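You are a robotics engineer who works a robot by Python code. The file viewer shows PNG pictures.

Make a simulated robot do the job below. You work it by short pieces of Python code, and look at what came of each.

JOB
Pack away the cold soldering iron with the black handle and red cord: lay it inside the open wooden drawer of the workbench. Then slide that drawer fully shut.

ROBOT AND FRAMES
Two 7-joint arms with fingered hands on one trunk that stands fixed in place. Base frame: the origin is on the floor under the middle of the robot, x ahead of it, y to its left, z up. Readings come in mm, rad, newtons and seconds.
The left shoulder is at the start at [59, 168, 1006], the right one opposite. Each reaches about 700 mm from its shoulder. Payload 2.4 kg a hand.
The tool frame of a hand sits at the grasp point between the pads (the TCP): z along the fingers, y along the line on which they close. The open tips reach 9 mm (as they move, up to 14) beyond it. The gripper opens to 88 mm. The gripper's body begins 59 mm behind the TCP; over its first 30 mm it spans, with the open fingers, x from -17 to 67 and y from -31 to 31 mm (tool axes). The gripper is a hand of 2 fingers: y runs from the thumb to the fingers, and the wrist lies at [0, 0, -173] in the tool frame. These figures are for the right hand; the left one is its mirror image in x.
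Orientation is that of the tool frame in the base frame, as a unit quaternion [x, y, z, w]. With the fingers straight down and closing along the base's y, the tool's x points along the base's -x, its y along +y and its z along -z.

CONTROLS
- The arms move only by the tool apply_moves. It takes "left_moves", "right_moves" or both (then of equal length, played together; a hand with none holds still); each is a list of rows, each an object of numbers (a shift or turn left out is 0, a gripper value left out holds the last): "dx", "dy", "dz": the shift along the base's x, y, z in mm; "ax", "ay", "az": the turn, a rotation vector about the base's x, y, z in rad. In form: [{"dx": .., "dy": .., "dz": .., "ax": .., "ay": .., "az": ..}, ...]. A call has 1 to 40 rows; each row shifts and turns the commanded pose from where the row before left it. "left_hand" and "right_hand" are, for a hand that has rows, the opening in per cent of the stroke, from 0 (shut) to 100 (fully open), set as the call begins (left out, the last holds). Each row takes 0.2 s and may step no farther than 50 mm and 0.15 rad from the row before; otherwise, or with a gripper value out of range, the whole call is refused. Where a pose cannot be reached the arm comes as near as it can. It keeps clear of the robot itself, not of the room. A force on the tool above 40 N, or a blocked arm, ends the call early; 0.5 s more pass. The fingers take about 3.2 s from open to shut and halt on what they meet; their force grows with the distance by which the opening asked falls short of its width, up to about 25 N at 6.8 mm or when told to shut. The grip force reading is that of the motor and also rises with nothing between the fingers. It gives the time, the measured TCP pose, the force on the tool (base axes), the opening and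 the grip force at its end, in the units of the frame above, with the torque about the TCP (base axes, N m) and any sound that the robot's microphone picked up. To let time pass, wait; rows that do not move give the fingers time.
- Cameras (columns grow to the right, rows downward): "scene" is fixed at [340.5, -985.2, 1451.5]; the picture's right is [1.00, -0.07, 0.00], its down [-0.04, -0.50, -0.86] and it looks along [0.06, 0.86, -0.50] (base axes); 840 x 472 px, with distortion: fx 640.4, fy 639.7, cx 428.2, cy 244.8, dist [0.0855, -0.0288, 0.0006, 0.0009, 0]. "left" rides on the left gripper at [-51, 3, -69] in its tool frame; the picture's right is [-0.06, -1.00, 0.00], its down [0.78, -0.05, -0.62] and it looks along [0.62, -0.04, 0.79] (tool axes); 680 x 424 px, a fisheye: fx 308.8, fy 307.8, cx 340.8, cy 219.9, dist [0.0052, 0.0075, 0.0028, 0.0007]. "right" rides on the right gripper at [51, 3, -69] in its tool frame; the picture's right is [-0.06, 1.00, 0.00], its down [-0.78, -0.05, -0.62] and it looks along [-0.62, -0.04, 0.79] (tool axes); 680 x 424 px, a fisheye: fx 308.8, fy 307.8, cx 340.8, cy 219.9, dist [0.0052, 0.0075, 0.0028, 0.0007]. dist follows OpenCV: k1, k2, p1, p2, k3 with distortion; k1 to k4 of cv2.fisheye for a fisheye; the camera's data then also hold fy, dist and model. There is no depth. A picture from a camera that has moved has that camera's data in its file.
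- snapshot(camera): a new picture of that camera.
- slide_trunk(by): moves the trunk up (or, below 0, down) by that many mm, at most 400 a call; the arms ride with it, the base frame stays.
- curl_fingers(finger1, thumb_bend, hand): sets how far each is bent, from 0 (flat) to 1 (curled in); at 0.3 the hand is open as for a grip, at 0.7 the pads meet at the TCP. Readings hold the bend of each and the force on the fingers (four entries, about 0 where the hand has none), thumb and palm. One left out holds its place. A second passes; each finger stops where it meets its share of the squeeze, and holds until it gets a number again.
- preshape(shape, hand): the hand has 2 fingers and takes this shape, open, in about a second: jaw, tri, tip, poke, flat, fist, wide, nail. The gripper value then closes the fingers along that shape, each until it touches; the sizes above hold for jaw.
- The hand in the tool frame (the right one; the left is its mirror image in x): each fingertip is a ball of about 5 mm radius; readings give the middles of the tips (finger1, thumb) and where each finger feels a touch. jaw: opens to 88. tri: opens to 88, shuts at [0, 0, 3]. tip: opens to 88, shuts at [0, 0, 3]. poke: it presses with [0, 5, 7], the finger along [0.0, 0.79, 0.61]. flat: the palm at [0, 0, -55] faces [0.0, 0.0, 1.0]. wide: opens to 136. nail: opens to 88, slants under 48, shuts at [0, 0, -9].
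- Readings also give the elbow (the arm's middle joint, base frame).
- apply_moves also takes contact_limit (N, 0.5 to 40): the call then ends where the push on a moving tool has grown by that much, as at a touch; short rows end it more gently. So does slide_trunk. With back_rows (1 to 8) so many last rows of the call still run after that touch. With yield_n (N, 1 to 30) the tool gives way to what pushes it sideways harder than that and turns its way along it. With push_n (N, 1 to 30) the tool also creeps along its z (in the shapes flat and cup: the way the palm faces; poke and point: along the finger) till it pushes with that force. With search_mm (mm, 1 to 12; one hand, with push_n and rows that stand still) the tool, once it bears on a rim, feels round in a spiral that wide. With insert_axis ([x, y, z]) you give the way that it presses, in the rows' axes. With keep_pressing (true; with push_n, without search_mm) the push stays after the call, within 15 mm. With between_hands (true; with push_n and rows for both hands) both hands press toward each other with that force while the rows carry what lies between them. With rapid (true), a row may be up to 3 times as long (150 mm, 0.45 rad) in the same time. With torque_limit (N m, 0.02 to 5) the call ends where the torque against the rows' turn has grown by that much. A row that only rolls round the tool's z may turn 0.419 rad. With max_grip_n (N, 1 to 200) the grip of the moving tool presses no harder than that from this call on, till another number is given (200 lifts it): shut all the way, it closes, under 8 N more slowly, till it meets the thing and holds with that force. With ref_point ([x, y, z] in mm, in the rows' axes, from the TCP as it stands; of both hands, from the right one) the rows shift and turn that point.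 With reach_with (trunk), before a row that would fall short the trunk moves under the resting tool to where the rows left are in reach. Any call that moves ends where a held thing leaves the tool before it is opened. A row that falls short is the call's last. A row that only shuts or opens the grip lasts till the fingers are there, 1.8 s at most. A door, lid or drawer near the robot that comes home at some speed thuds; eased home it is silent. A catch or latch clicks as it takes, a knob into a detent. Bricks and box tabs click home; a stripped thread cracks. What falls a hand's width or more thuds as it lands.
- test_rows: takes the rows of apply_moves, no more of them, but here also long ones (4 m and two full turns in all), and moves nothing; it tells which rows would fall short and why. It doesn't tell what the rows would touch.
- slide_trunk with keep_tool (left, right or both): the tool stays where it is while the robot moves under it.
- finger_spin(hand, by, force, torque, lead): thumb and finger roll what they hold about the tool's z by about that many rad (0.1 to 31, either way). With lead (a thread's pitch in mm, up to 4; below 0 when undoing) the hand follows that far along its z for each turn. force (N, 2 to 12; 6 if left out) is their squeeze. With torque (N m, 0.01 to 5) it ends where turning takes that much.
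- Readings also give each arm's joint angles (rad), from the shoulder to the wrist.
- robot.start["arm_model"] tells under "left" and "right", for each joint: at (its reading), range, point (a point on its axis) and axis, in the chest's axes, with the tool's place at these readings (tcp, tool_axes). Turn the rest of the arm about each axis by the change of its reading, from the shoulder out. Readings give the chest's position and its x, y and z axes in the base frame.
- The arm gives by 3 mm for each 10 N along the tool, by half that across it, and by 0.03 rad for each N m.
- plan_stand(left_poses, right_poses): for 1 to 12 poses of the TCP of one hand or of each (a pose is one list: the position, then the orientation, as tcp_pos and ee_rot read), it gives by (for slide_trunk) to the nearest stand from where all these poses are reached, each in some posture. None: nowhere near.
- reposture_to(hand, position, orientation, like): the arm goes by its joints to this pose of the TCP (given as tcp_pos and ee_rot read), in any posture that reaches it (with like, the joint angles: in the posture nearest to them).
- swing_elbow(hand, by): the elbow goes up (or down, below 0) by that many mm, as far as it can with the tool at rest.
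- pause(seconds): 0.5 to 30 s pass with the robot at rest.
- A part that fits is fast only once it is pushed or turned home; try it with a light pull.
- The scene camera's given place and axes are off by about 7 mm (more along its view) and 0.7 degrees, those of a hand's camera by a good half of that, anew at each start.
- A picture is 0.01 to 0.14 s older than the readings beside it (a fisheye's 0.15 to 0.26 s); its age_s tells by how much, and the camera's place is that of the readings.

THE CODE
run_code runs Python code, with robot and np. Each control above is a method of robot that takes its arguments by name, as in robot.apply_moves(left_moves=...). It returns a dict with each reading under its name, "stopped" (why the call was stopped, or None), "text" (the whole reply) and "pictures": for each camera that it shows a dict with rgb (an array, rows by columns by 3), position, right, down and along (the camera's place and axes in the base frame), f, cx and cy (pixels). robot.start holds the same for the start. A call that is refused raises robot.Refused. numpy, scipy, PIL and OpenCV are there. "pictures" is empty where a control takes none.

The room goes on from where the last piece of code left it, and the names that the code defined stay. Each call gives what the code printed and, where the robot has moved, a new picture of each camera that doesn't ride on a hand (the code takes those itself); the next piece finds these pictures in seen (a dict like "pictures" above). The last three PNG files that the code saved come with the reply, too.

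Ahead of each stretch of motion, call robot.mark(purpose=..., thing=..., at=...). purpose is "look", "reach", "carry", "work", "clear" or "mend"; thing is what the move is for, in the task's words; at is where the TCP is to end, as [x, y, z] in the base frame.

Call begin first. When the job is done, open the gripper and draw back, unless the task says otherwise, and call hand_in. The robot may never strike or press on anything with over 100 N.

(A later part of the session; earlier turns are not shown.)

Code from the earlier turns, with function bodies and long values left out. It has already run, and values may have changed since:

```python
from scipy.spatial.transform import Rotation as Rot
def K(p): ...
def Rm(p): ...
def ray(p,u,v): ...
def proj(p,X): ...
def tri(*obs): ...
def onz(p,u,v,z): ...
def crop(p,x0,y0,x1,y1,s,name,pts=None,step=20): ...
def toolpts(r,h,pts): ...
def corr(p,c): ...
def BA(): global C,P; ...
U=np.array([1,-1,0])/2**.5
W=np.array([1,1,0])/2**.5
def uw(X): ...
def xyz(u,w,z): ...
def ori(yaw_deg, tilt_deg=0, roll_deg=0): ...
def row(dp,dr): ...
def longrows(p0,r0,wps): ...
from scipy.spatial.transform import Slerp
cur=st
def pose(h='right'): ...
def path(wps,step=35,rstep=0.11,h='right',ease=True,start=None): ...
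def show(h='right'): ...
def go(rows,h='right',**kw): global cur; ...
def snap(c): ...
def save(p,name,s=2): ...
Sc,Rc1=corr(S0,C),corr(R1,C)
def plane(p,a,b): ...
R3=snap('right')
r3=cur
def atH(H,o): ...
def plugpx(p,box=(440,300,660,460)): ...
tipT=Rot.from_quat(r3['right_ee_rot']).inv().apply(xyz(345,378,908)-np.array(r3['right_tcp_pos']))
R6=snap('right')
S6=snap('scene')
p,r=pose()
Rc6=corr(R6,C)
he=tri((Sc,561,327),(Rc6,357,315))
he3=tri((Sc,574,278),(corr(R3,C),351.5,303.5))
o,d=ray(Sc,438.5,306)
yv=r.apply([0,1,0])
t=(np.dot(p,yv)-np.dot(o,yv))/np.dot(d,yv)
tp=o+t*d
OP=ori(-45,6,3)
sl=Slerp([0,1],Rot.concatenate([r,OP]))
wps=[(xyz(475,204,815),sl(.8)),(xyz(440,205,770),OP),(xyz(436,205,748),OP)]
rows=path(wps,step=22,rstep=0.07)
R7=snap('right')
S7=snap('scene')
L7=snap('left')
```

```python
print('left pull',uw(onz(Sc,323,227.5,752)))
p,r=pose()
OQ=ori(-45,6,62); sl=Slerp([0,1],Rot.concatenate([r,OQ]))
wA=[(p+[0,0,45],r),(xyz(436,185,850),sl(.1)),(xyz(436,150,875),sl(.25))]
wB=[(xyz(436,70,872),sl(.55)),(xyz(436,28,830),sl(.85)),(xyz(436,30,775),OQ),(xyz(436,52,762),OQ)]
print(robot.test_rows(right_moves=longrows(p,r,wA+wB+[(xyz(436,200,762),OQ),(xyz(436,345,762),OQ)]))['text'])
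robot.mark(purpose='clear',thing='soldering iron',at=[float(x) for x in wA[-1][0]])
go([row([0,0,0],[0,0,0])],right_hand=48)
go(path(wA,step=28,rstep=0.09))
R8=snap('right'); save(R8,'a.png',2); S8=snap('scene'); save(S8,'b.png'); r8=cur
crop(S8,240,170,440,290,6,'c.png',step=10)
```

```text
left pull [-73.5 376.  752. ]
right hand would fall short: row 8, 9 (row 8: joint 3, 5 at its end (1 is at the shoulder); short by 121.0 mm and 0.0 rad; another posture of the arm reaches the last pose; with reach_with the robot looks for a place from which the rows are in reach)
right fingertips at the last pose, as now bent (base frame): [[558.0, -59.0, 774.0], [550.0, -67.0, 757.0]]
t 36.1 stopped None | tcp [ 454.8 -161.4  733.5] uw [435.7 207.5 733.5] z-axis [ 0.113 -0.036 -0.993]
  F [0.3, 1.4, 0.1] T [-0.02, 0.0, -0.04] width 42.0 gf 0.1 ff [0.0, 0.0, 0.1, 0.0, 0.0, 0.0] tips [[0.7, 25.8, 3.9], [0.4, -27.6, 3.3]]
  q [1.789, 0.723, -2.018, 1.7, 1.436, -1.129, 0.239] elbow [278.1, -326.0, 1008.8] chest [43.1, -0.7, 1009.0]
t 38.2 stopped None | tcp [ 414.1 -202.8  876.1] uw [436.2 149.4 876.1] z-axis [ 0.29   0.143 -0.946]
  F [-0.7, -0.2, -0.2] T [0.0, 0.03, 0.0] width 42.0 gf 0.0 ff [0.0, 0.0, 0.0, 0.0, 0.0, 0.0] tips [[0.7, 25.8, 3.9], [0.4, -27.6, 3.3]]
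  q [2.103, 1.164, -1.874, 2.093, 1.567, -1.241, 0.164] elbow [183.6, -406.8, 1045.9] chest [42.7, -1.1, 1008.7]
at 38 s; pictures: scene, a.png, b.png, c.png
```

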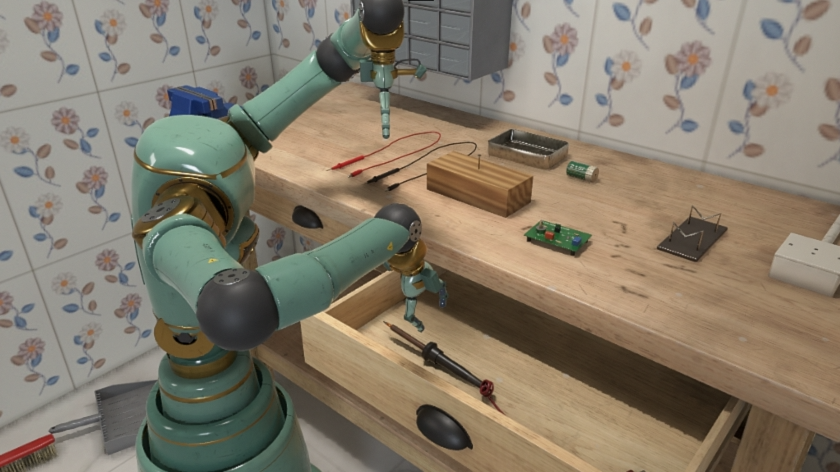

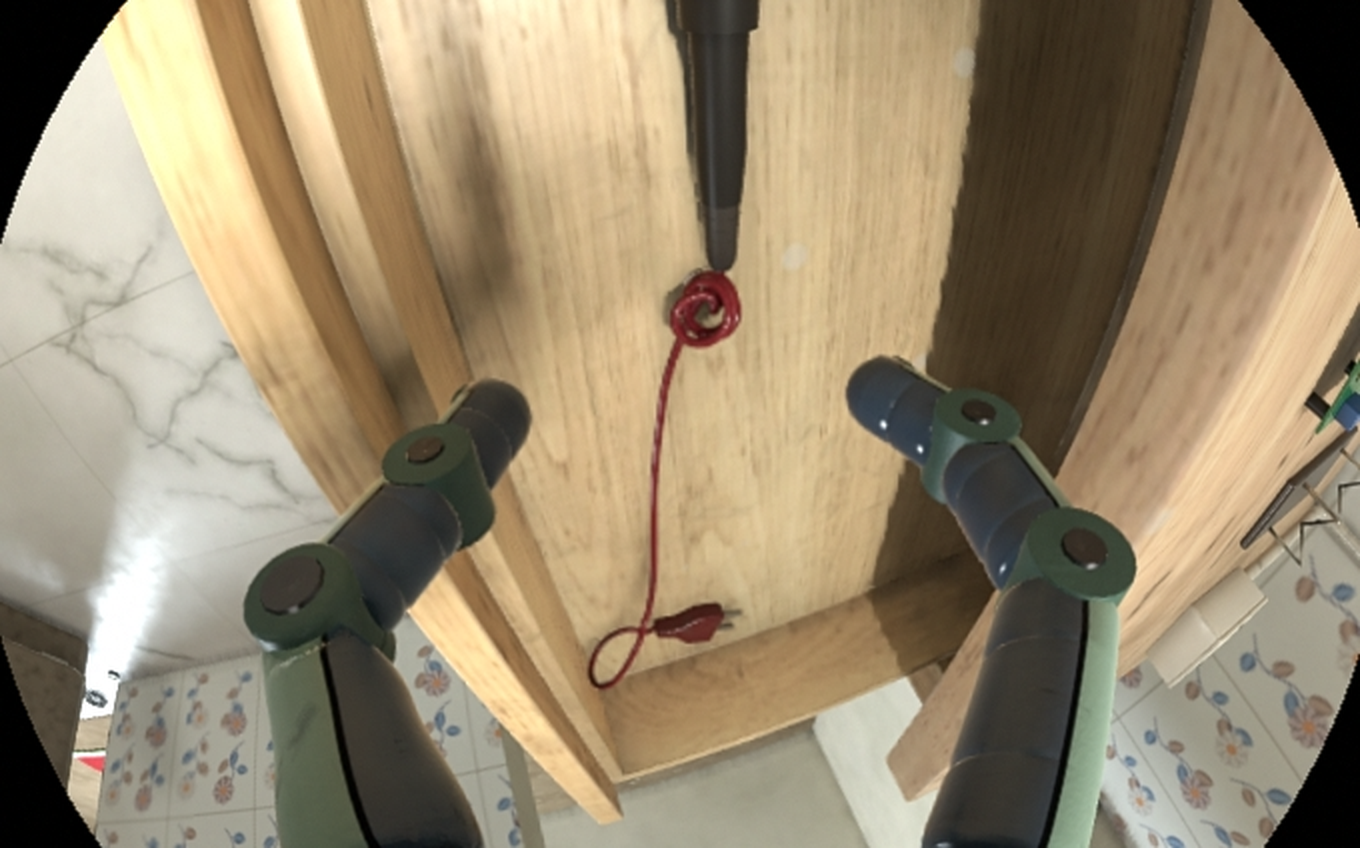

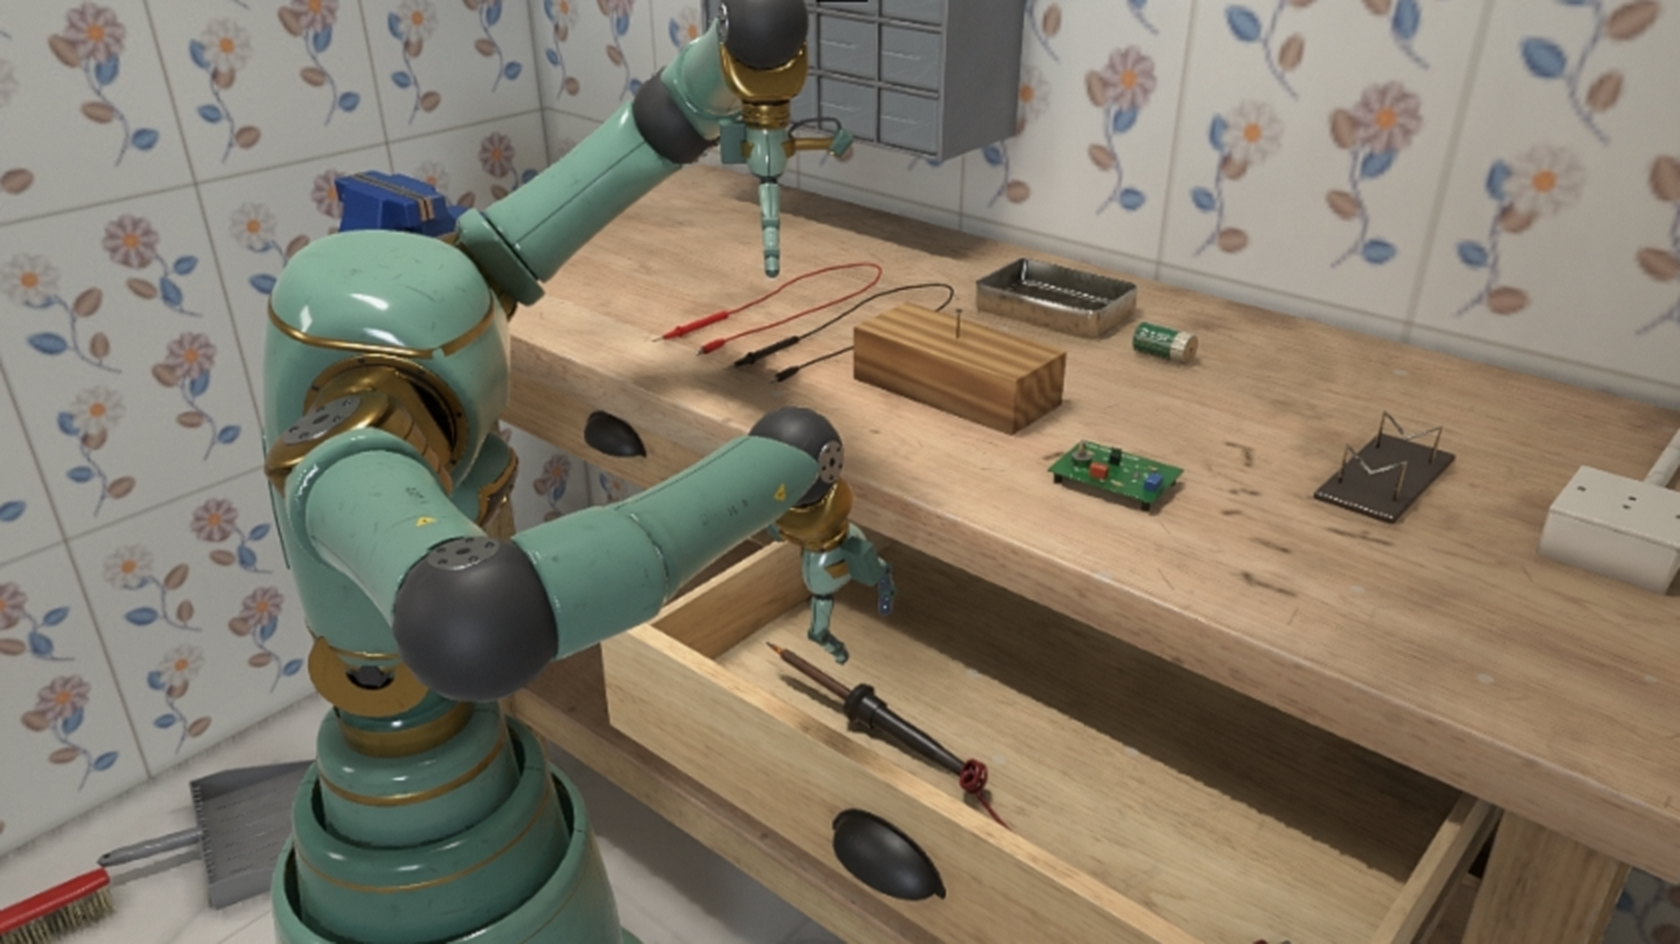

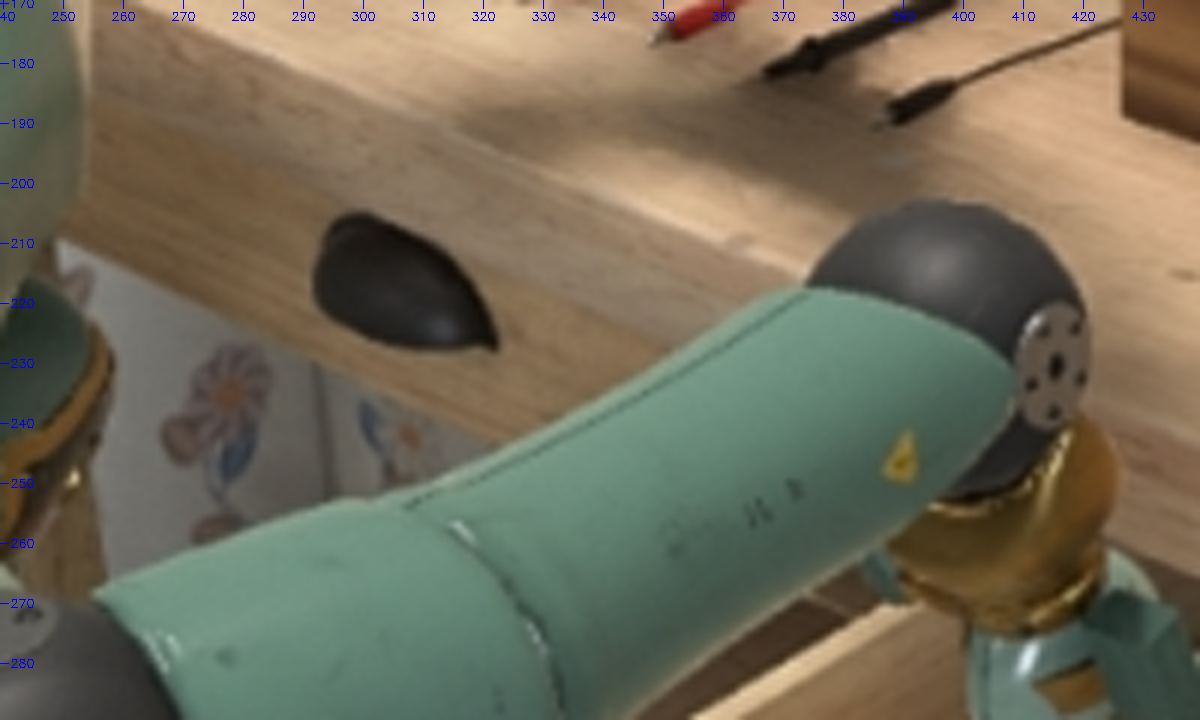

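```python
def onplane(pc,u,v,n,c):
    o,d=ray(pc,u,v); return o+d*(c-o@n)/(d@n)
print('front bottom',uw(onplane(Sc,304.5,362,W,74)),'left pull by symmetry',uw(onplane(Sc,322.3,228,U,-54)),'bench underside',uw(onplane(Sc,740,398.5,W,318)),uw(onplane(Sc,460,275,W,318)))
print('leg', uw(onplane(Sc,741,435,U,840)))
p,r=pose()
def plan(u,OQ,z=748):
    sl=Slerp([0,1],Rot.concatenate([r,OQ]))
    return [(xyz(436+(u-436)*.45,72,872),sl(.4)),(xyz(436+(u-436)*.8,28,825),sl(.8)),(xyz(u,26,z+15),OQ),(xyz(u,52 if abs(u-523)>70 else 28,z),OQ)]
for u in [436,523,610]:
  for nm,OQ in [('a',ori(-45,20,62)),('b',ori(-45,30,65)),('c',ori(-45,-15,62)),('d',ori(45,65,0)),('e',ori(25,65,0)),('f',ori(0,55,35)),('g',ori(45,80,0))]:
    wB=plan(u,OQ)+[(xyz(u,w,748),OQ) for w in range(90,371,20)]
    t=robot.test_rows(right_moves=longrows(p,r,wB))['text'].split('\n')[0]
    print(u,nm,uw(OQ.apply([0,0,100])),round(np.degrees((OQ*r.inv()).magnitude())),t[:170])
```

```text
front bottom [212.   74.  708.1] left pull by symmetry [-54.  357.8 765.1] bench underside [837.3 318.  835. ] [363.7 318.  833.4]
leg [840.  418.  690.3]
436 a [ 34.2  83.  -44.1] 46 every row is in reach
436 b [ 50.   78.5 -36.6] 53 every row is in reach
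436 c [-25.9  85.3 -45.3] 49 every row is in reach
436 d [  0.   90.6 -42.3] 97 every row is in reach
436 e [ 31.   85.2 -42.3] 83 every row is in reach
436 f [ 34.7  81.2 -47. ] 51 every row is in reach
436 g [ -0.   98.5 -17.4] 103 every row is in reach
523 a [ 34.2  83.  -44.1] 46 every row is in reach
523 b [ 50.   78.5 -36.6] 53 every row is in reach
523 c [-25.9  85.3 -45.3] 49 right hand would fall short: row 19 (row 19: the arm is stretched; short by 18.0 mm and 0.0 rad; the last pose is in reach with the trunk moved by -150.0 mm; with reach_w
523 d [  0.   90.6 -42.3] 97 every row is in reach
523 e [ 31.   85.2 -42.3] 83 every row is in reach
523 f [ 34.7  81.2 -47. ] 51 every row is in reach
523 g [ -0.   98.5 -17.4] 103 right hand would fall short: row 18, 19 (row 18: joint 7 at its end (1 is at the shoulder); short by 11.0 mm and 0.017 rad; another posture of the arm reaches the last po
610 a [ 34.2  83.  -44.1] 46 every row is in reach
610 b [ 50.   78.5 -36.6] 53 every row is in reach
610 c [-25.9  85.3 -45.3] 49 right hand would fall short: row 7, 8, 9, 10, 11, 12, 13, 14, 15, 16, 17, 18, 19 (row 7: the arm is stretched; short by 20.0 mm and 0.0 rad; no clear posture reaches the 
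610 d [  0.   90.6 -42.3] 97 right hand would fall short: row 14, 15, 16, 17, 18, 19 (row 14: joint 7 at its end (1 is at the shoulder); short by 9.0 mm and 0.0 rad; the last pose is in reach with th
610 e [ 31.   85.2 -42.3] 83 right hand would fall short: row 3, 4, 5, 6, 7, 8, 9, 10, 11, 12, 13, 14, 15, 16, 17, 18, 19 (row 3: joint 3, 5, 7 at its end (1 is at the shoulder); short by 34.0 mm and
610 f [ 34.7  81.2 -47. ] 51 every row is in reach
610 g [ -0.   98.5 -17.4] 103 right hand would fall short: row 3, 4, 5, 6, 7, 8, 9, 10, 11, 12, 13, 14, 15, 16, 17, 18, 19 (row 3: joint 7 at its end (1 is at the shoulder); short by 13.0 mm and 0.07
at 38 s; pictures: scene
```

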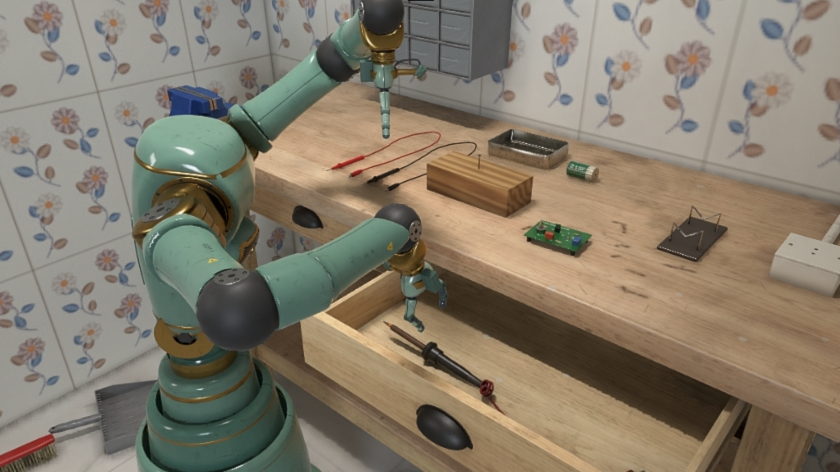

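```python
am=robot.start['arm_model']['right']
def fk(q):
    R=Rot.identity(); t=np.zeros(3); pts=[];axs=[]
    for i in range(7):
        a=np.array(am['axis'][i]); c=np.array(am['point'][i]); pts.append(R.apply(c)+t); axs.append(R.apply(a))
        Ri=Rot.from_rotvec(a*(q[i]-am['at'][i])); t=t+R.apply(c-Ri.apply(c)); R=R*Ri
    Cb=Rot.from_matrix(np.array(cur['chest axes']).T); cp=np.array(cur['chest position'])
    return Cb.apply(R.apply(am['tcp'])+t)+cp, Cb*R*Rot.from_matrix(np.array(am['tool_axes']).T), Cb.apply(pts)+cp, Cb.apply(axs)
def sim(rows):
    q=np.array(cur['right_joint angles']); pp,rr=pose(); Q=[q.copy()]
    for w_ in rows:
        pp=pp+[w_['dx'],w_['dy'],w_['dz']]; rr=Rot.from_rotvec([w_['ax'],w_['ay'],w_['az']])*rr
        for _ in range(6):
            x,R,pts,axs=fk(q); J=np.vstack([np.cross(axs,x-pts).T/200,axs.T]); e=np.r_[(pp-x)/200,(rr*R.inv()).as_rotvec()]
            q=q+J.T@np.linalg.solve(J@J.T+1e-4*np.eye(6),e)
        Q.append(q.copy())
    return np.array(Q)
print(fk(cur['right_joint angles'])[0])
for u in [440,523]:
  for a in [(-45,20,62),(-45,30,65),(0,55,35),(-45,25,75),(-25,42,62),(-20,50,55),(-45,10,80)]:
    OQ=ori(*a); wB=plan(u,OQ); rows=path(wB,step=28); n=len(rows); rows+=path([(xyz(u,380,748),OQ)],start=wB[-1],step=22)
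    Q=sim(rows); print(u,a,uw(OQ.apply([0,0,100])),'min|q6|',np.abs(Q[:,5]).min().round(2),'travel',np.abs(np.diff(Q,axis=0)).sum(0).round(1),'q start',Q[n].round(1),'elbow',fk(Q[n])[2][3].round(),robot.test_rows(right_moves=rows)['text'][:90].split('\n')[0])
```

```text
[ 410.113 -202.463  878.366]
440 (-45, 20, 62) [ 34.2  83.  -44.1] min|q6| 0.08 travel [1.9 1.9 1.7 1.3 1.3 1.9 0.6] q start [ 2.4  2.1 -2.8  2.2  1.  -0.2 -0.2] elbow [ -25. -403.  898.] every row is in reach
440 (-45, 30, 65) [ 50.   78.5 -36.6] min|q6| 0.2 travel [1.8 1.9 1.7 1.4 1.6 1.6 0.4] q start [ 2.5  2.3 -2.9  2.3  0.4 -0.3  0.2] elbow [ -48. -371.  860.] every row is in reach
440 (0, 55, 35) [ 34.7  81.2 -47. ] min|q6| 0.12 travel [2.  1.8 1.8 1.4 1.3 1.9 1. ] q start [ 2.4  2.1 -2.8  2.2  0.7 -0.2 -0.7] elbow [ -18. -410.  910.] every row is in reach
440 (-45, 25, 75) [ 42.3  87.5 -23.5] min|q6| 0.0 travel [1.8 2.  1.5 1.4 1.3 2.2 0.6] q start [ 2.5  2.2 -2.9  2.1  1.   0.1 -0.3] elbow [ -36. -391.  882.] every row is in reach
440 (-25, 42, 62) [ 40.4  84.5 -34.9] min|q6| 0.02 travel [1.8 1.9 1.6 1.4 1.4 1.9 0.5] q start [ 2.5  2.2 -2.9  2.2  0.8 -0.1 -0.3] elbow [ -37. -391.  883.] every row is in reach
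440 (-20, 50, 55) [ 47.2  80.1 -36.9] min|q6| 0.16 travel [1.8 1.9 1.7 1.4 1.6 1.7 0.5] q start [ 2.5  2.3 -2.9  2.2  0.4 -0.2 -0.1] elbow [ -43. -380.  870.] every row is in reach
440 (-45, 10, 80) [ 17.4  97.  -17.1] min|q6| 0.02 travel [2.2 1.9 2.5 1.3 1.4 1.8 2.4] q start [ 2.7  2.4 -2.8  1.9  2.3 -0.6 -1.6] elbow [ -37. -354.  832.] every row is in reach
523 (-45, 20, 62) [ 34.2  83.  -44.1] min|q6| 0.04 travel [2.7 1.9 3.1 1.2 1.8 1.6 2.1] q start [ 2.5  2.  -2.8  1.9  2.2 -0.2 -1.3] elbow [  14. -422.  920.] every row is in reach
523 (-45, 30, 65) [ 50.   78.5 -36.6] min|q6| 0.04 travel [2.  1.8 1.7 1.3 1.4 1.8 0.7] q start [ 2.5  2.  -2.9  1.9  0.7 -0.   0.1] elbow [   2. -415.  907.] every row is in reach
523 (0, 55, 35) [ 34.7  81.2 -47. ] min|q6| 0.02 travel [2.8 2.  3.1 1.3 2.2 1.7 2.9] q start [ 2.5  1.9 -2.8  1.9  2.2 -0.2 -1.9] elbow [  20. -427.  933.] every row is in reach
523 (-45, 25, 75) [ 42.3  87.5 -23.5] min|q6| 0.01 travel [2.3 2.1 2.5 1.3 1.5 1.9 2.3] q start [ 2.7  2.3 -2.8  1.8  2.2 -0.4 -1.5] elbow [ -12. -373.  842.] every row is in reach
523 (-25, 42, 62) [ 40.4  84.5 -34.9] min|q6| 0.03 travel [2.5 2.  2.8 1.3 1.8 1.8 2.5] q start [ 2.6  2.1 -2.8  1.9  2.2 -0.2 -1.5] elbow [  -2. -404.  886.] every row is in reach
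523 (-20, 50, 55) [ 47.2  80.1 -36.9] min|q6| 0.01 travel [2.1 1.8 1.7 1.3 1.3 1.9 0.8] q start [ 2.5  2.  -2.9  1.9  0.8  0.  -0.2] elbow [  10. -421.  921.] every row is in reach
523 (-45, 10, 80) [ 17.4  97.  -17.1] min|q6| 0.26 travel [2.1 1.6 2.1 1.5 1.6 1.4 2.4] q start [ 2.8  2.1 -3.   1.6  2.7 -0.7 -1.9] elbow [  20. -397.  865.] every row is in reach
at 38 s; pictures: scene
```

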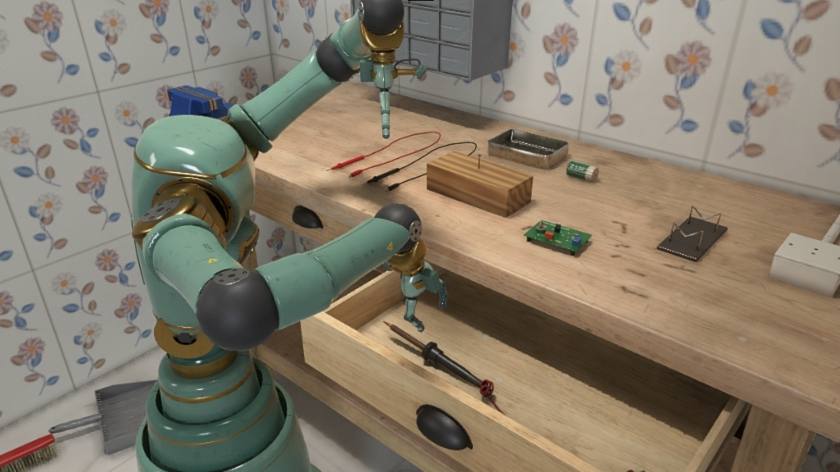

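```python
u=430; zq=744
for a,b in [((20,42,8),(25,66,0)),((30,40,0),(30,64,0)),((10,42,15),(15,62,15)),((0,42,20),(0,58,35))]:
    OA,OB=ori(*a),ori(*b); wB=plan(u,OA,zq); rows=path(wB,step=28); n=len(rows)
    rows+=path([(xyz(u,270,zq),OB),(xyz(u,400,zq),OB)],start=wB[-1],step=22)
    Q=sim(rows); print(a,b,uw(OA.apply([0,0,100])),uw(OB.apply([0,0,100])),'min|q6|',np.abs(Q[:,5]).min().round(2),'travel',np.abs(np.diff(Q,axis=0)).sum(0).round(1),'q start',Q[n].round(1),'elbow',fk(Q[n])[2][3].round(),uw(fk(Q[-1])[2][3]),robot.test_rows(right_moves=rows)['text'][:120].split('\n')[0])
    hp=np.array([[-42,y,z] for y in(-20,20) for z in(-59,-95)]+[[0,38,-22],[0,-38,-22],[0,20,-6],[0,-20,-6],[0,5,3],[0,-6,3],[67,0,-59]])
    print([list(uw(x).round()) for x in OA.apply(hp)]);print([list(uw(x).round()) for x in OB.apply(hp)])
```

```text
(20, 42, 8) (25, 66, 0) [ 18.9  65.  -73.6] [ 31.2  85.8 -40.7] min|q6| 0.37 travel [1.  2.3 1.3 1.4 2.2 1.3 3.3] q start [ 2.   1.7 -2.4  2.3  0.9 -0.4 -1.1] elbow [  42. -438.  979.] [398.4  41.7 950.5] every row is in reach
[[np.float64(24.0), np.float64(-20.0), np.float64(68.0)], [np.float64(17.0), np.float64(-44.0), np.float64(95.0)], [np.float64(-12.0), np.float64(-3.0), np.float64(74.0)], [np.float64(-19.0), np.float64(-27.0), np.float64(100.0)], [np.float64(-38.0), np.float64(2.0), np.float64(22.0)], [np.float64(30.0), np.float64(-30.0), np.float64(11.0)], [np.float64(-19.0), np.float64(4.0), np.float64(7.0)], [np.float64(17.0), np.float64(-12.0), np.float64(2.0)], [np.float64(-4.0), np.float64(4.0), np.float64(-2.0)], [np.float64(6.0), np.float64(-1.0), np.float64(-3.0)], [np.float64(-38.0), np.float64(-81.0), np.float64(-1.0)]]
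[[np.float64(6.0), np.float64(-41.0), np.float64(62.0)], [np.float64(-5.0), np.float64(-72.0), np.float64(77.0)], [np.float64(-31.0), np.float64(-28.0), np.float64(62.0)], [np.float64(-43.0), np.float64(-59.0), np.float64(77.0)], [np.float64(-43.0), np.float64(-6.0), np.float64(9.0)], [np.float64(29.0), np.float64(-32.0), np.float64(9.0)], [np.float64(-21.0), np.float64(2.0), np.float64(2.0)], [np.float64(17.0), np.float64(-12.0), np.float64(2.0)], [np.float64(-4.0), np.float64(4.0), np.float64(-1.0)], [np.float64(7.0), np.float64(0.0), np.float64(-1.0)], [np.float64(-28.0), np.float64(-76.0), np.float64(-37.0)]]
(30, 40, 0) (30, 64, 0) [ 16.6  62.1 -76.6] [ 23.3  86.8 -43.8] min|q6| 0.36 travel [1.  2.2 1.2 1.4 2.  1.1 3.5] q start [ 2.   1.7 -2.4  2.3  1.  -0.5 -1.3] elbow [  49. -439.  983.] [401.2  27.2 935.6] every row is in reach
[[np.float64(18.0), np.float64(-11.0), np.float64(72.0)], [np.float64(12.0), np.float64(-33.0), np.float64(100.0)], [np.float64(-21.0), np.float64(-0.0), np.float64(72.0)], [np.float64(-27.0), np.float64(-23.0), np.float64(100.0)], [np.float64(-40.0), np.float64(-4.0), np.float64(17.0)], [np.float64(33.0), np.float64(-24.0), np.float64(17.0)], [np.float64(-20.0), np.float64(2.0), np.float64(5.0)], [np.float64(18.0), np.float64(-9.0), np.float64(5.0)], [np.float64(-4.0), np.float64(3.0), np.float64(-2.0)], [np.float64(6.0), np.float64(0.0), np.float64(-2.0)], [np.float64(-23.0), np.float64(-86.0), np.float64(2.0)]]
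[[np.float64(10.0), np.float64(-39.0), np.float64(64.0)], [np.float64(2.0), np.float64(-70.0), np.float64(79.0)], [np.float64(-28.0), np.float64(-28.0), np.float64(64.0)], [np.float64(-37.0), np.float64(-60.0), np.float64(79.0)], [np.float64(-42.0), np.float64(-9.0), np.float64(10.0)], [np.float64(32.0), np.float64(-29.0), np.float64(10.0)], [np.float64(-21.0), np.float64(-0.0), np.float64(3.0)], [np.float64(18.0), np.float64(-10.0), np.float64(3.0)], [np.float64(-4.0), np.float64(4.0), np.float64(-1.0)], [np.float64(6.0), np.float64(1.0), np.float64(-1.0)], [np.float64(-21.0), np.float64(-80.0), np.float64(-34.0)]]
(10, 42, 15) (15, 62, 15) [ 22.6  65.8 -71.8] [ 33.6  82.5 -45.3] min|q6| 0.4 travel [1.1 2.3 1.6 1.4 2.1 1.3 3. ] q start [ 2.1  1.7 -2.5  2.3  0.8 -0.4 -0.8] elbow [  37. -437.  974.] [395.6  53.1 966.7] every row is in reach
[[np.float64(26.0), np.float64(-28.0), np.float64(64.0)], [np.float64(18.0), np.float64(-52.0), np.float64(90.0)], [np.float64(-5.0), np.float64(-6.0), np.float64(75.0)], [np.float64(-14.0), np.float64(-30.0), np.float64(100.0)], [np.float64(-35.0), np.float64(7.0), np.float64(26.0)], [np.float64(25.0), np.float64(-36.0), np.float64(6.0)], [np.float64(-17.0), np.float64(7.0), np.float64(10.0)], [np.float64(14.0), np.float64(-15.0), np.float64(-1.0)], [np.float64(-3.0), np.float64(5.0), np.float64(-1.0)], [np.float64(5.0), np.float64(-1.0), np.float64(-4.0)], [np.float64(-51.0), np.float64(-73.0), np.float64(-1.0)]]
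[[np.float64(15.0), np.float64(-46.0), np.float64(57.0)], [np.float64(3.0), np.float64(-76.0), np.float64(74.0)], [np.float64(-18.0), np.float64(-27.0), np.float64(68.0)], [np.float64(-30.0), np.float64(-56.0), np.float64(84.0)], [np.float64(-39.0), np.float64(0.0), np.float64(20.0)], [np.float64(24.0), np.float64(-36.0), np.float64(0.0)], [np.float64(-19.0), np.float64(5.0), np.float64(8.0)], [np.float64(15.0), np.float64(-15.0), np.float64(-2.0)], [np.float64(-3.0), np.float64(5.0), np.float64(-0.0)], [np.float64(6.0), np.float64(-0.0), np.float64(-3.0)], [np.float64(-49.0), np.float64(-68.0), np.float64(-30.0)]]
(0, 42, 20) (0, 58, 35) [ 29.3  65.3 -69.8] [ 38.5  81.5 -43.4] min|q6| 0.47 travel [1.4 2.4 1.9 1.4 2.2 1.3 2.8] q start [ 2.2  1.8 -2.6  2.3  0.6 -0.5 -0.4] elbow [  31. -435.  965.] [390.4  64.2 975.1] every row is in reach
[[np.float64(25.0), np.float64(-36.0), np.float64(61.0)], [np.float64(14.0), np.float64(-60.0), np.float64(86.0)], [np.float64(-2.0), np.float64(-10.0), np.float64(74.0)], [np.float64(-12.0), np.float64(-34.0), np.float64(100.0)], [np.float64(-32.0), np.float64(11.0), np.float64(28.0)], [np.float64(19.0), np.float64(-40.0), np.float64(2.0)], [np.float64(-15.0), np.float64(9.0), np.float64(11.0)], [np.float64(12.0), np.float64(-17.0), np.float64(-3.0)], [np.float64(-2.0), np.float64(5.0), np.float64(-0.0)], [np.float64(5.0), np.float64(-2.0), np.float64(-4.0)], [np.float64(-63.0), np.float64(-63.0), np.float64(-1.0)]]
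[[np.float64(19.0), np.float64(-58.0), np.float64(43.0)], [np.float64(5.0), np.float64(-88.0), np.float64(59.0)], [np.float64(-4.0), np.float64(-35.0), np.float64(66.0)], [np.float64(-18.0), np.float64(-64.0), np.float64(82.0)], [np.float64(-30.0), np.float64(4.0), np.float64(31.0)], [np.float64(14.0), np.float64(-40.0), np.float64(-12.0)], [np.float64(-14.0), np.float64(7.0), np.float64(14.0)], [np.float64(9.0), np.float64(-16.0), np.float64(-9.0)], [np.float64(-2.0), np.float64(5.0), np.float64(2.0)], [np.float64(5.0), np.float64(-1.0), np.float64(-5.0)], [np.float64(-71.0), np.float64(-50.0), np.float64(-21.0)]]
at 38 s; pictures: scene
```

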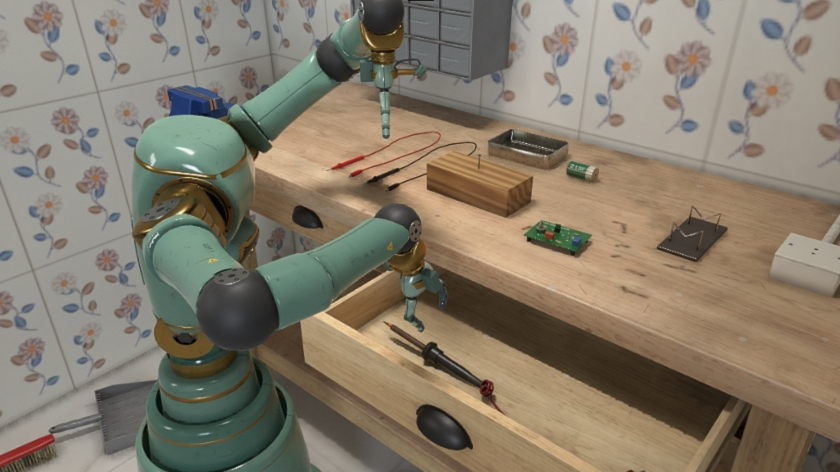

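```python
OA,OB=ori(29,45,0),ori(29,67,0); wB=plan(u,OA,zq); rows=path(wB,step=28,rstep=0.11); n=len(rows)
allr=rows+path([(xyz(u,270,zq),OB),(xyz(u,400,zq),OB)],start=wB[-1],step=22)
Q=sim(allr); print(n,np.abs(Q[:,5]).min()); t=robot.test_rows(right_moves=allr)['text']; print(t)
if t.startswith('every'):
    robot.mark(purpose='reach',thing='drawer',at=[float(x) for x in wB[-1][0]])
    go(rows,right_hand=0)
    R9=snap('right'); save(R9,'a.png',1.5); r9=cur
```

```text
16 0.30568533216314875
every row is in reach
right fingertips at the last pose, as now bent (base frame): [[578.0, 3.0, 742.0], [602.0, -44.0, 743.0]]
t 41.9 stopped None | tcp [ 340.2 -267.5  742.9] uw [429.7  51.4 742.9] z-axis [ 0.622  0.34  -0.705]
  F [0.1, -0.1, 0.3] T [0.02, 0.01, 0.01] width 0.4 gf 2.7 ff [0.0, 0.0, 0.1, 0.0, 0.1, 0.0] tips [[0.5, 4.0, 3.1], [-0.7, -2.7, 1.8]]
  q [1.833, 1.726, -2.292, 2.265, 0.829, -0.353, -1.183] elbow [39.6, -437.8, 986.1] chest [41.5, -1.5, 1008.3]
at 42 s; pictures: scene, a.png
```

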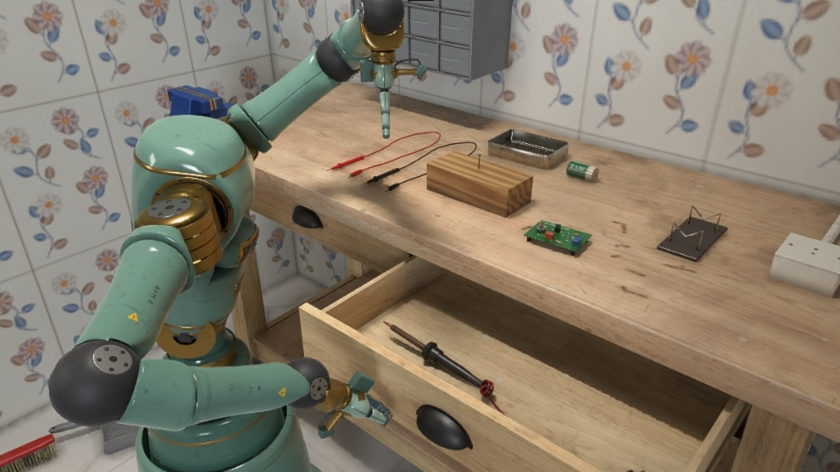

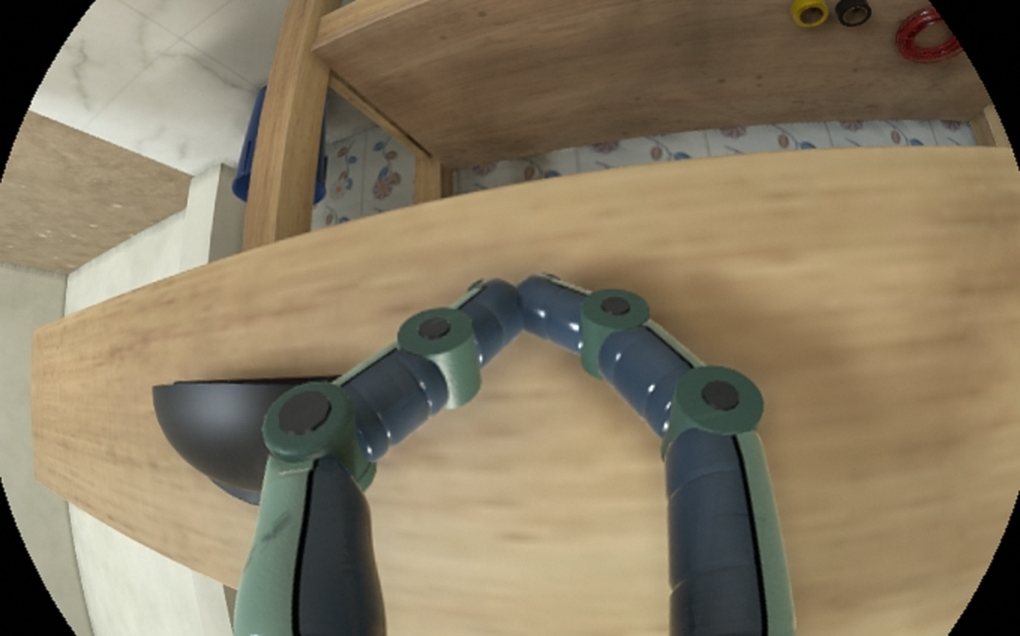

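```python
p,r=pose()
steps=np.array([4,5,5,6,8,11]+[15]*11+[13,10,7,5.]); print(steps.sum())
rv=(OB*r.inv()).as_rotvec()
rows=[row(W*s,rv*s/steps.sum()) for s in steps]
t=robot.test_rows(right_moves=rows+[row(W*10,[0,0,0])]*11)['text']; print(t)
if t.startswith('every'):
    robot.mark(purpose='work',thing='drawer',at=[float(x) for x in xyz(u,352,zq)])
    go(rows); print([l for l in cur['text'].split('\n') if 'sound' in l.lower() or 'hear' in l.lower()])
    R10=snap('right'); save(R10,'a.png',1.5); r10=cur; S10=snap('scene'); save(S10,'b.png')
```

```text
239.0
every row is in reach
right fingertips at the last pose, as now bent (base frame): [[588.0, -16.0, 743.0], [591.0, -22.0, 743.0]]
t 46.5 stopped None | tcp [506.9 -98.6 742.7] uw [428.2 288.7 742.7] z-axis [ 0.806  0.446 -0.39 ]
  F [-1.9, -1.7, -0.2] T [-0.02, -0.06, 0.0] width 0.0 gf 25.1 ff [0.0, 0.1, 0.0, 0.0, 0.1, 0.1] tips [[0.4, 1.3, 1.4], [0.3, -4.7, 3.2]]
  q [1.272, 0.88, -1.714, 1.819, -0.307, -0.499, 0.086] elbow [232.3, -356.5, 917.6] chest [42.4, -0.9, 1009.1]
[]
at 46 s; pictures: scene, a.png, b.png
```

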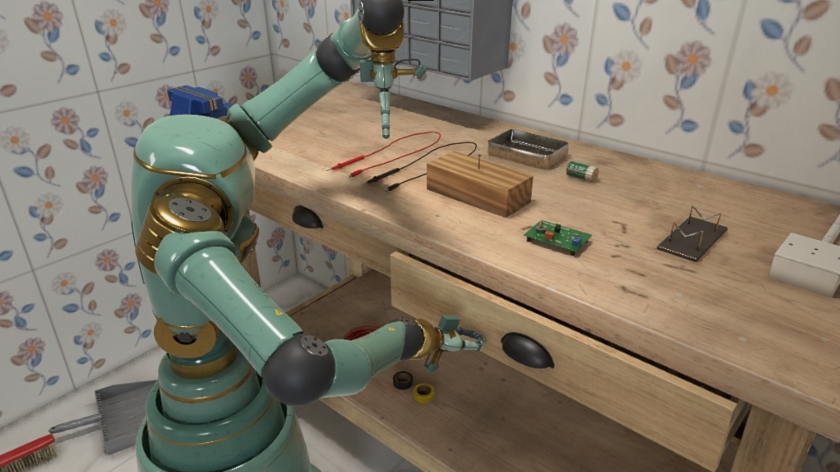

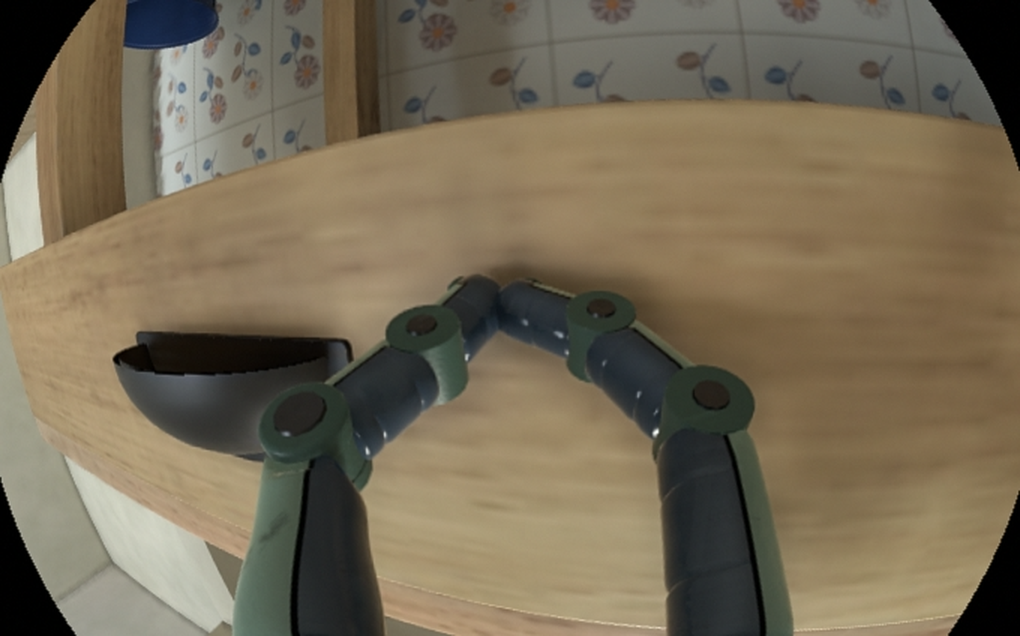

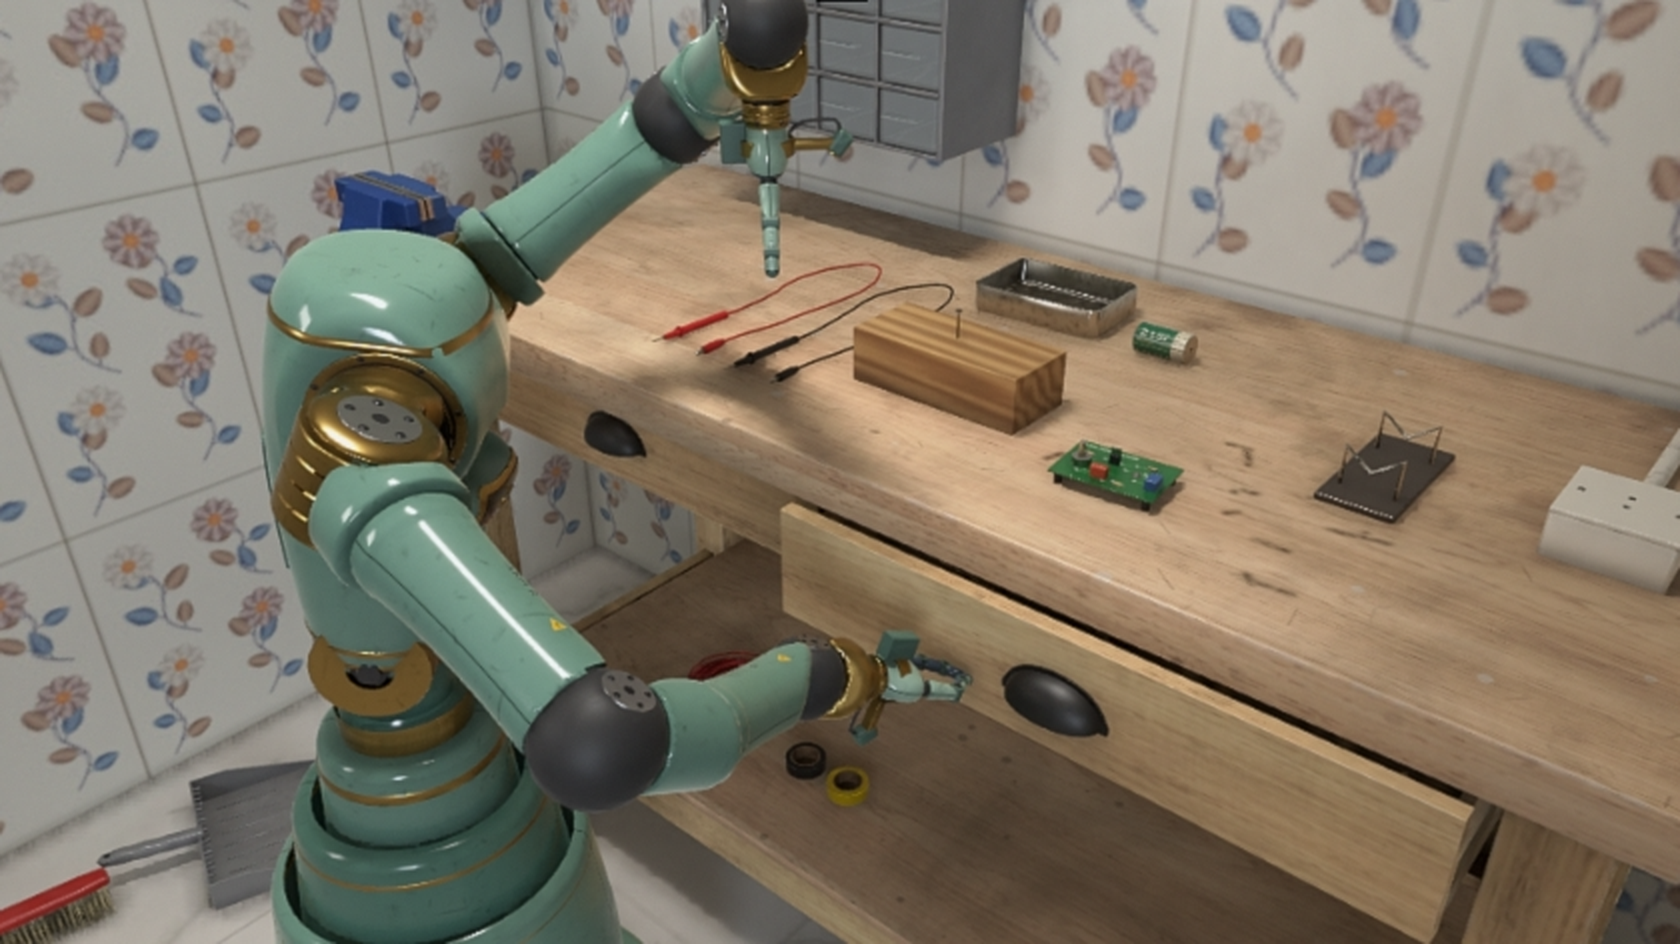

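```python
robot.mark(purpose='work',thing='drawer',at=[float(x) for x in xyz(u,348,zq)])
go([row(W*5,[0,0,0])]*8+[row(W*3.5,[0,0,0])]*16,contact_limit=12)
print(cur['text'])
R11=snap('right'); save(R11,'a.png',1.5); r11=cur; S11=snap('scene'); save(S11,'b.png')
```

```text
t 51.3 stopped stopped in row 22 (right hand): the force on the tool changed by as much as was asked; the commanded pose now lies on the row's line, as far along as the tool got | tcp [562.5 -44.  743.1] uw [428.9 366.6 743.1] z-axis [ 0.805  0.447 -0.39 ]
  F [-7.9, -5.9, 1.2] T [0.01, -0.04, -0.05] width 0.0 gf 0.1 ff [6.2, 0.0, 0.0, 0.1, 5.8, 0.0] tips [[1.0, 0.2, 1.7], [-0.7, -7.8, 4.3]]
  q [1.358, 0.606, -1.752, 1.531, -0.192, -0.469, 0.079] elbow [278.6, -300.6, 915.4] chest [41.2, -0.5, 1010.1]
time_s: 51.3
left_tcp_pos: [356.6, 23.4, 1101.5]
left_ee_rot: [-0.001, 1.0, 0.001, 0.0]
left_wrist_force: [0.2, 0.7, -0.4]
left_torque: [-0.03, -0.01, 0.01]
left_grip_width: 87.8
left_grip_force: 0.1
left_shape: jaw
left_bend: [0.3, 0.3]
left_finger forces: [0.1, 0.0, 0.1, 0.0, 0.0, 0.0]
left_fingertips: [[0.4, 49.8, 2.0], [-0.3, -50.2, 2.6]]
left_joint angles: [2.299, 0.34, -1.328, 1.473, 2.115, -2.011, 2.897]
left_elbow: [276.1, 235.4, 1154.6]
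right_tcp_pos: [562.5, -44.0, 743.1]
right_ee_rot: [-0.21, 0.807, 0.138, 0.535]
right_wrist_force: [-7.9, -5.9, 1.2]
right_torque: [0.01, -0.04, -0.05]
right_grip_width: 0.0
right_grip_force: 0.1
right_shape: jaw
right_bend: [0.73, 0.69]
right_finger forces: [6.2, 0.0, 0.0, 0.1, 5.8, 0.0]
right_fingertips: [[1.0, 0.2, 1.7], [-0.7, -7.8, 4.3]]
right_touch: [[-1.9, -0.7, 6.0], [-2.7, -8.6, 9.1]]
right_joint angles: [1.358, 0.606, -1.752, 1.531, -0.192, -0.469, 0.079]
right_elbow: [278.6, -300.6, 915.4]
right joints allow a turn about the tool's z of: [5.236, -4.014]
trunk travel left (down, up): [-238.0, 612.0]
chest position: [41.2, -0.5, 1010.1]
chest axes: [[0.9874, 0.0002, -0.1583], [0.0, 1.0, 0.0012], [0.1583, -0.0012, 0.9874]]
heard: click
stopped in row 22 (right hand): the force on the tool changed by as much as was asked; the commanded pose now lies on the row's line, as far along as the tool got
at 51 s; pictures: scene, a.png, b.png
```

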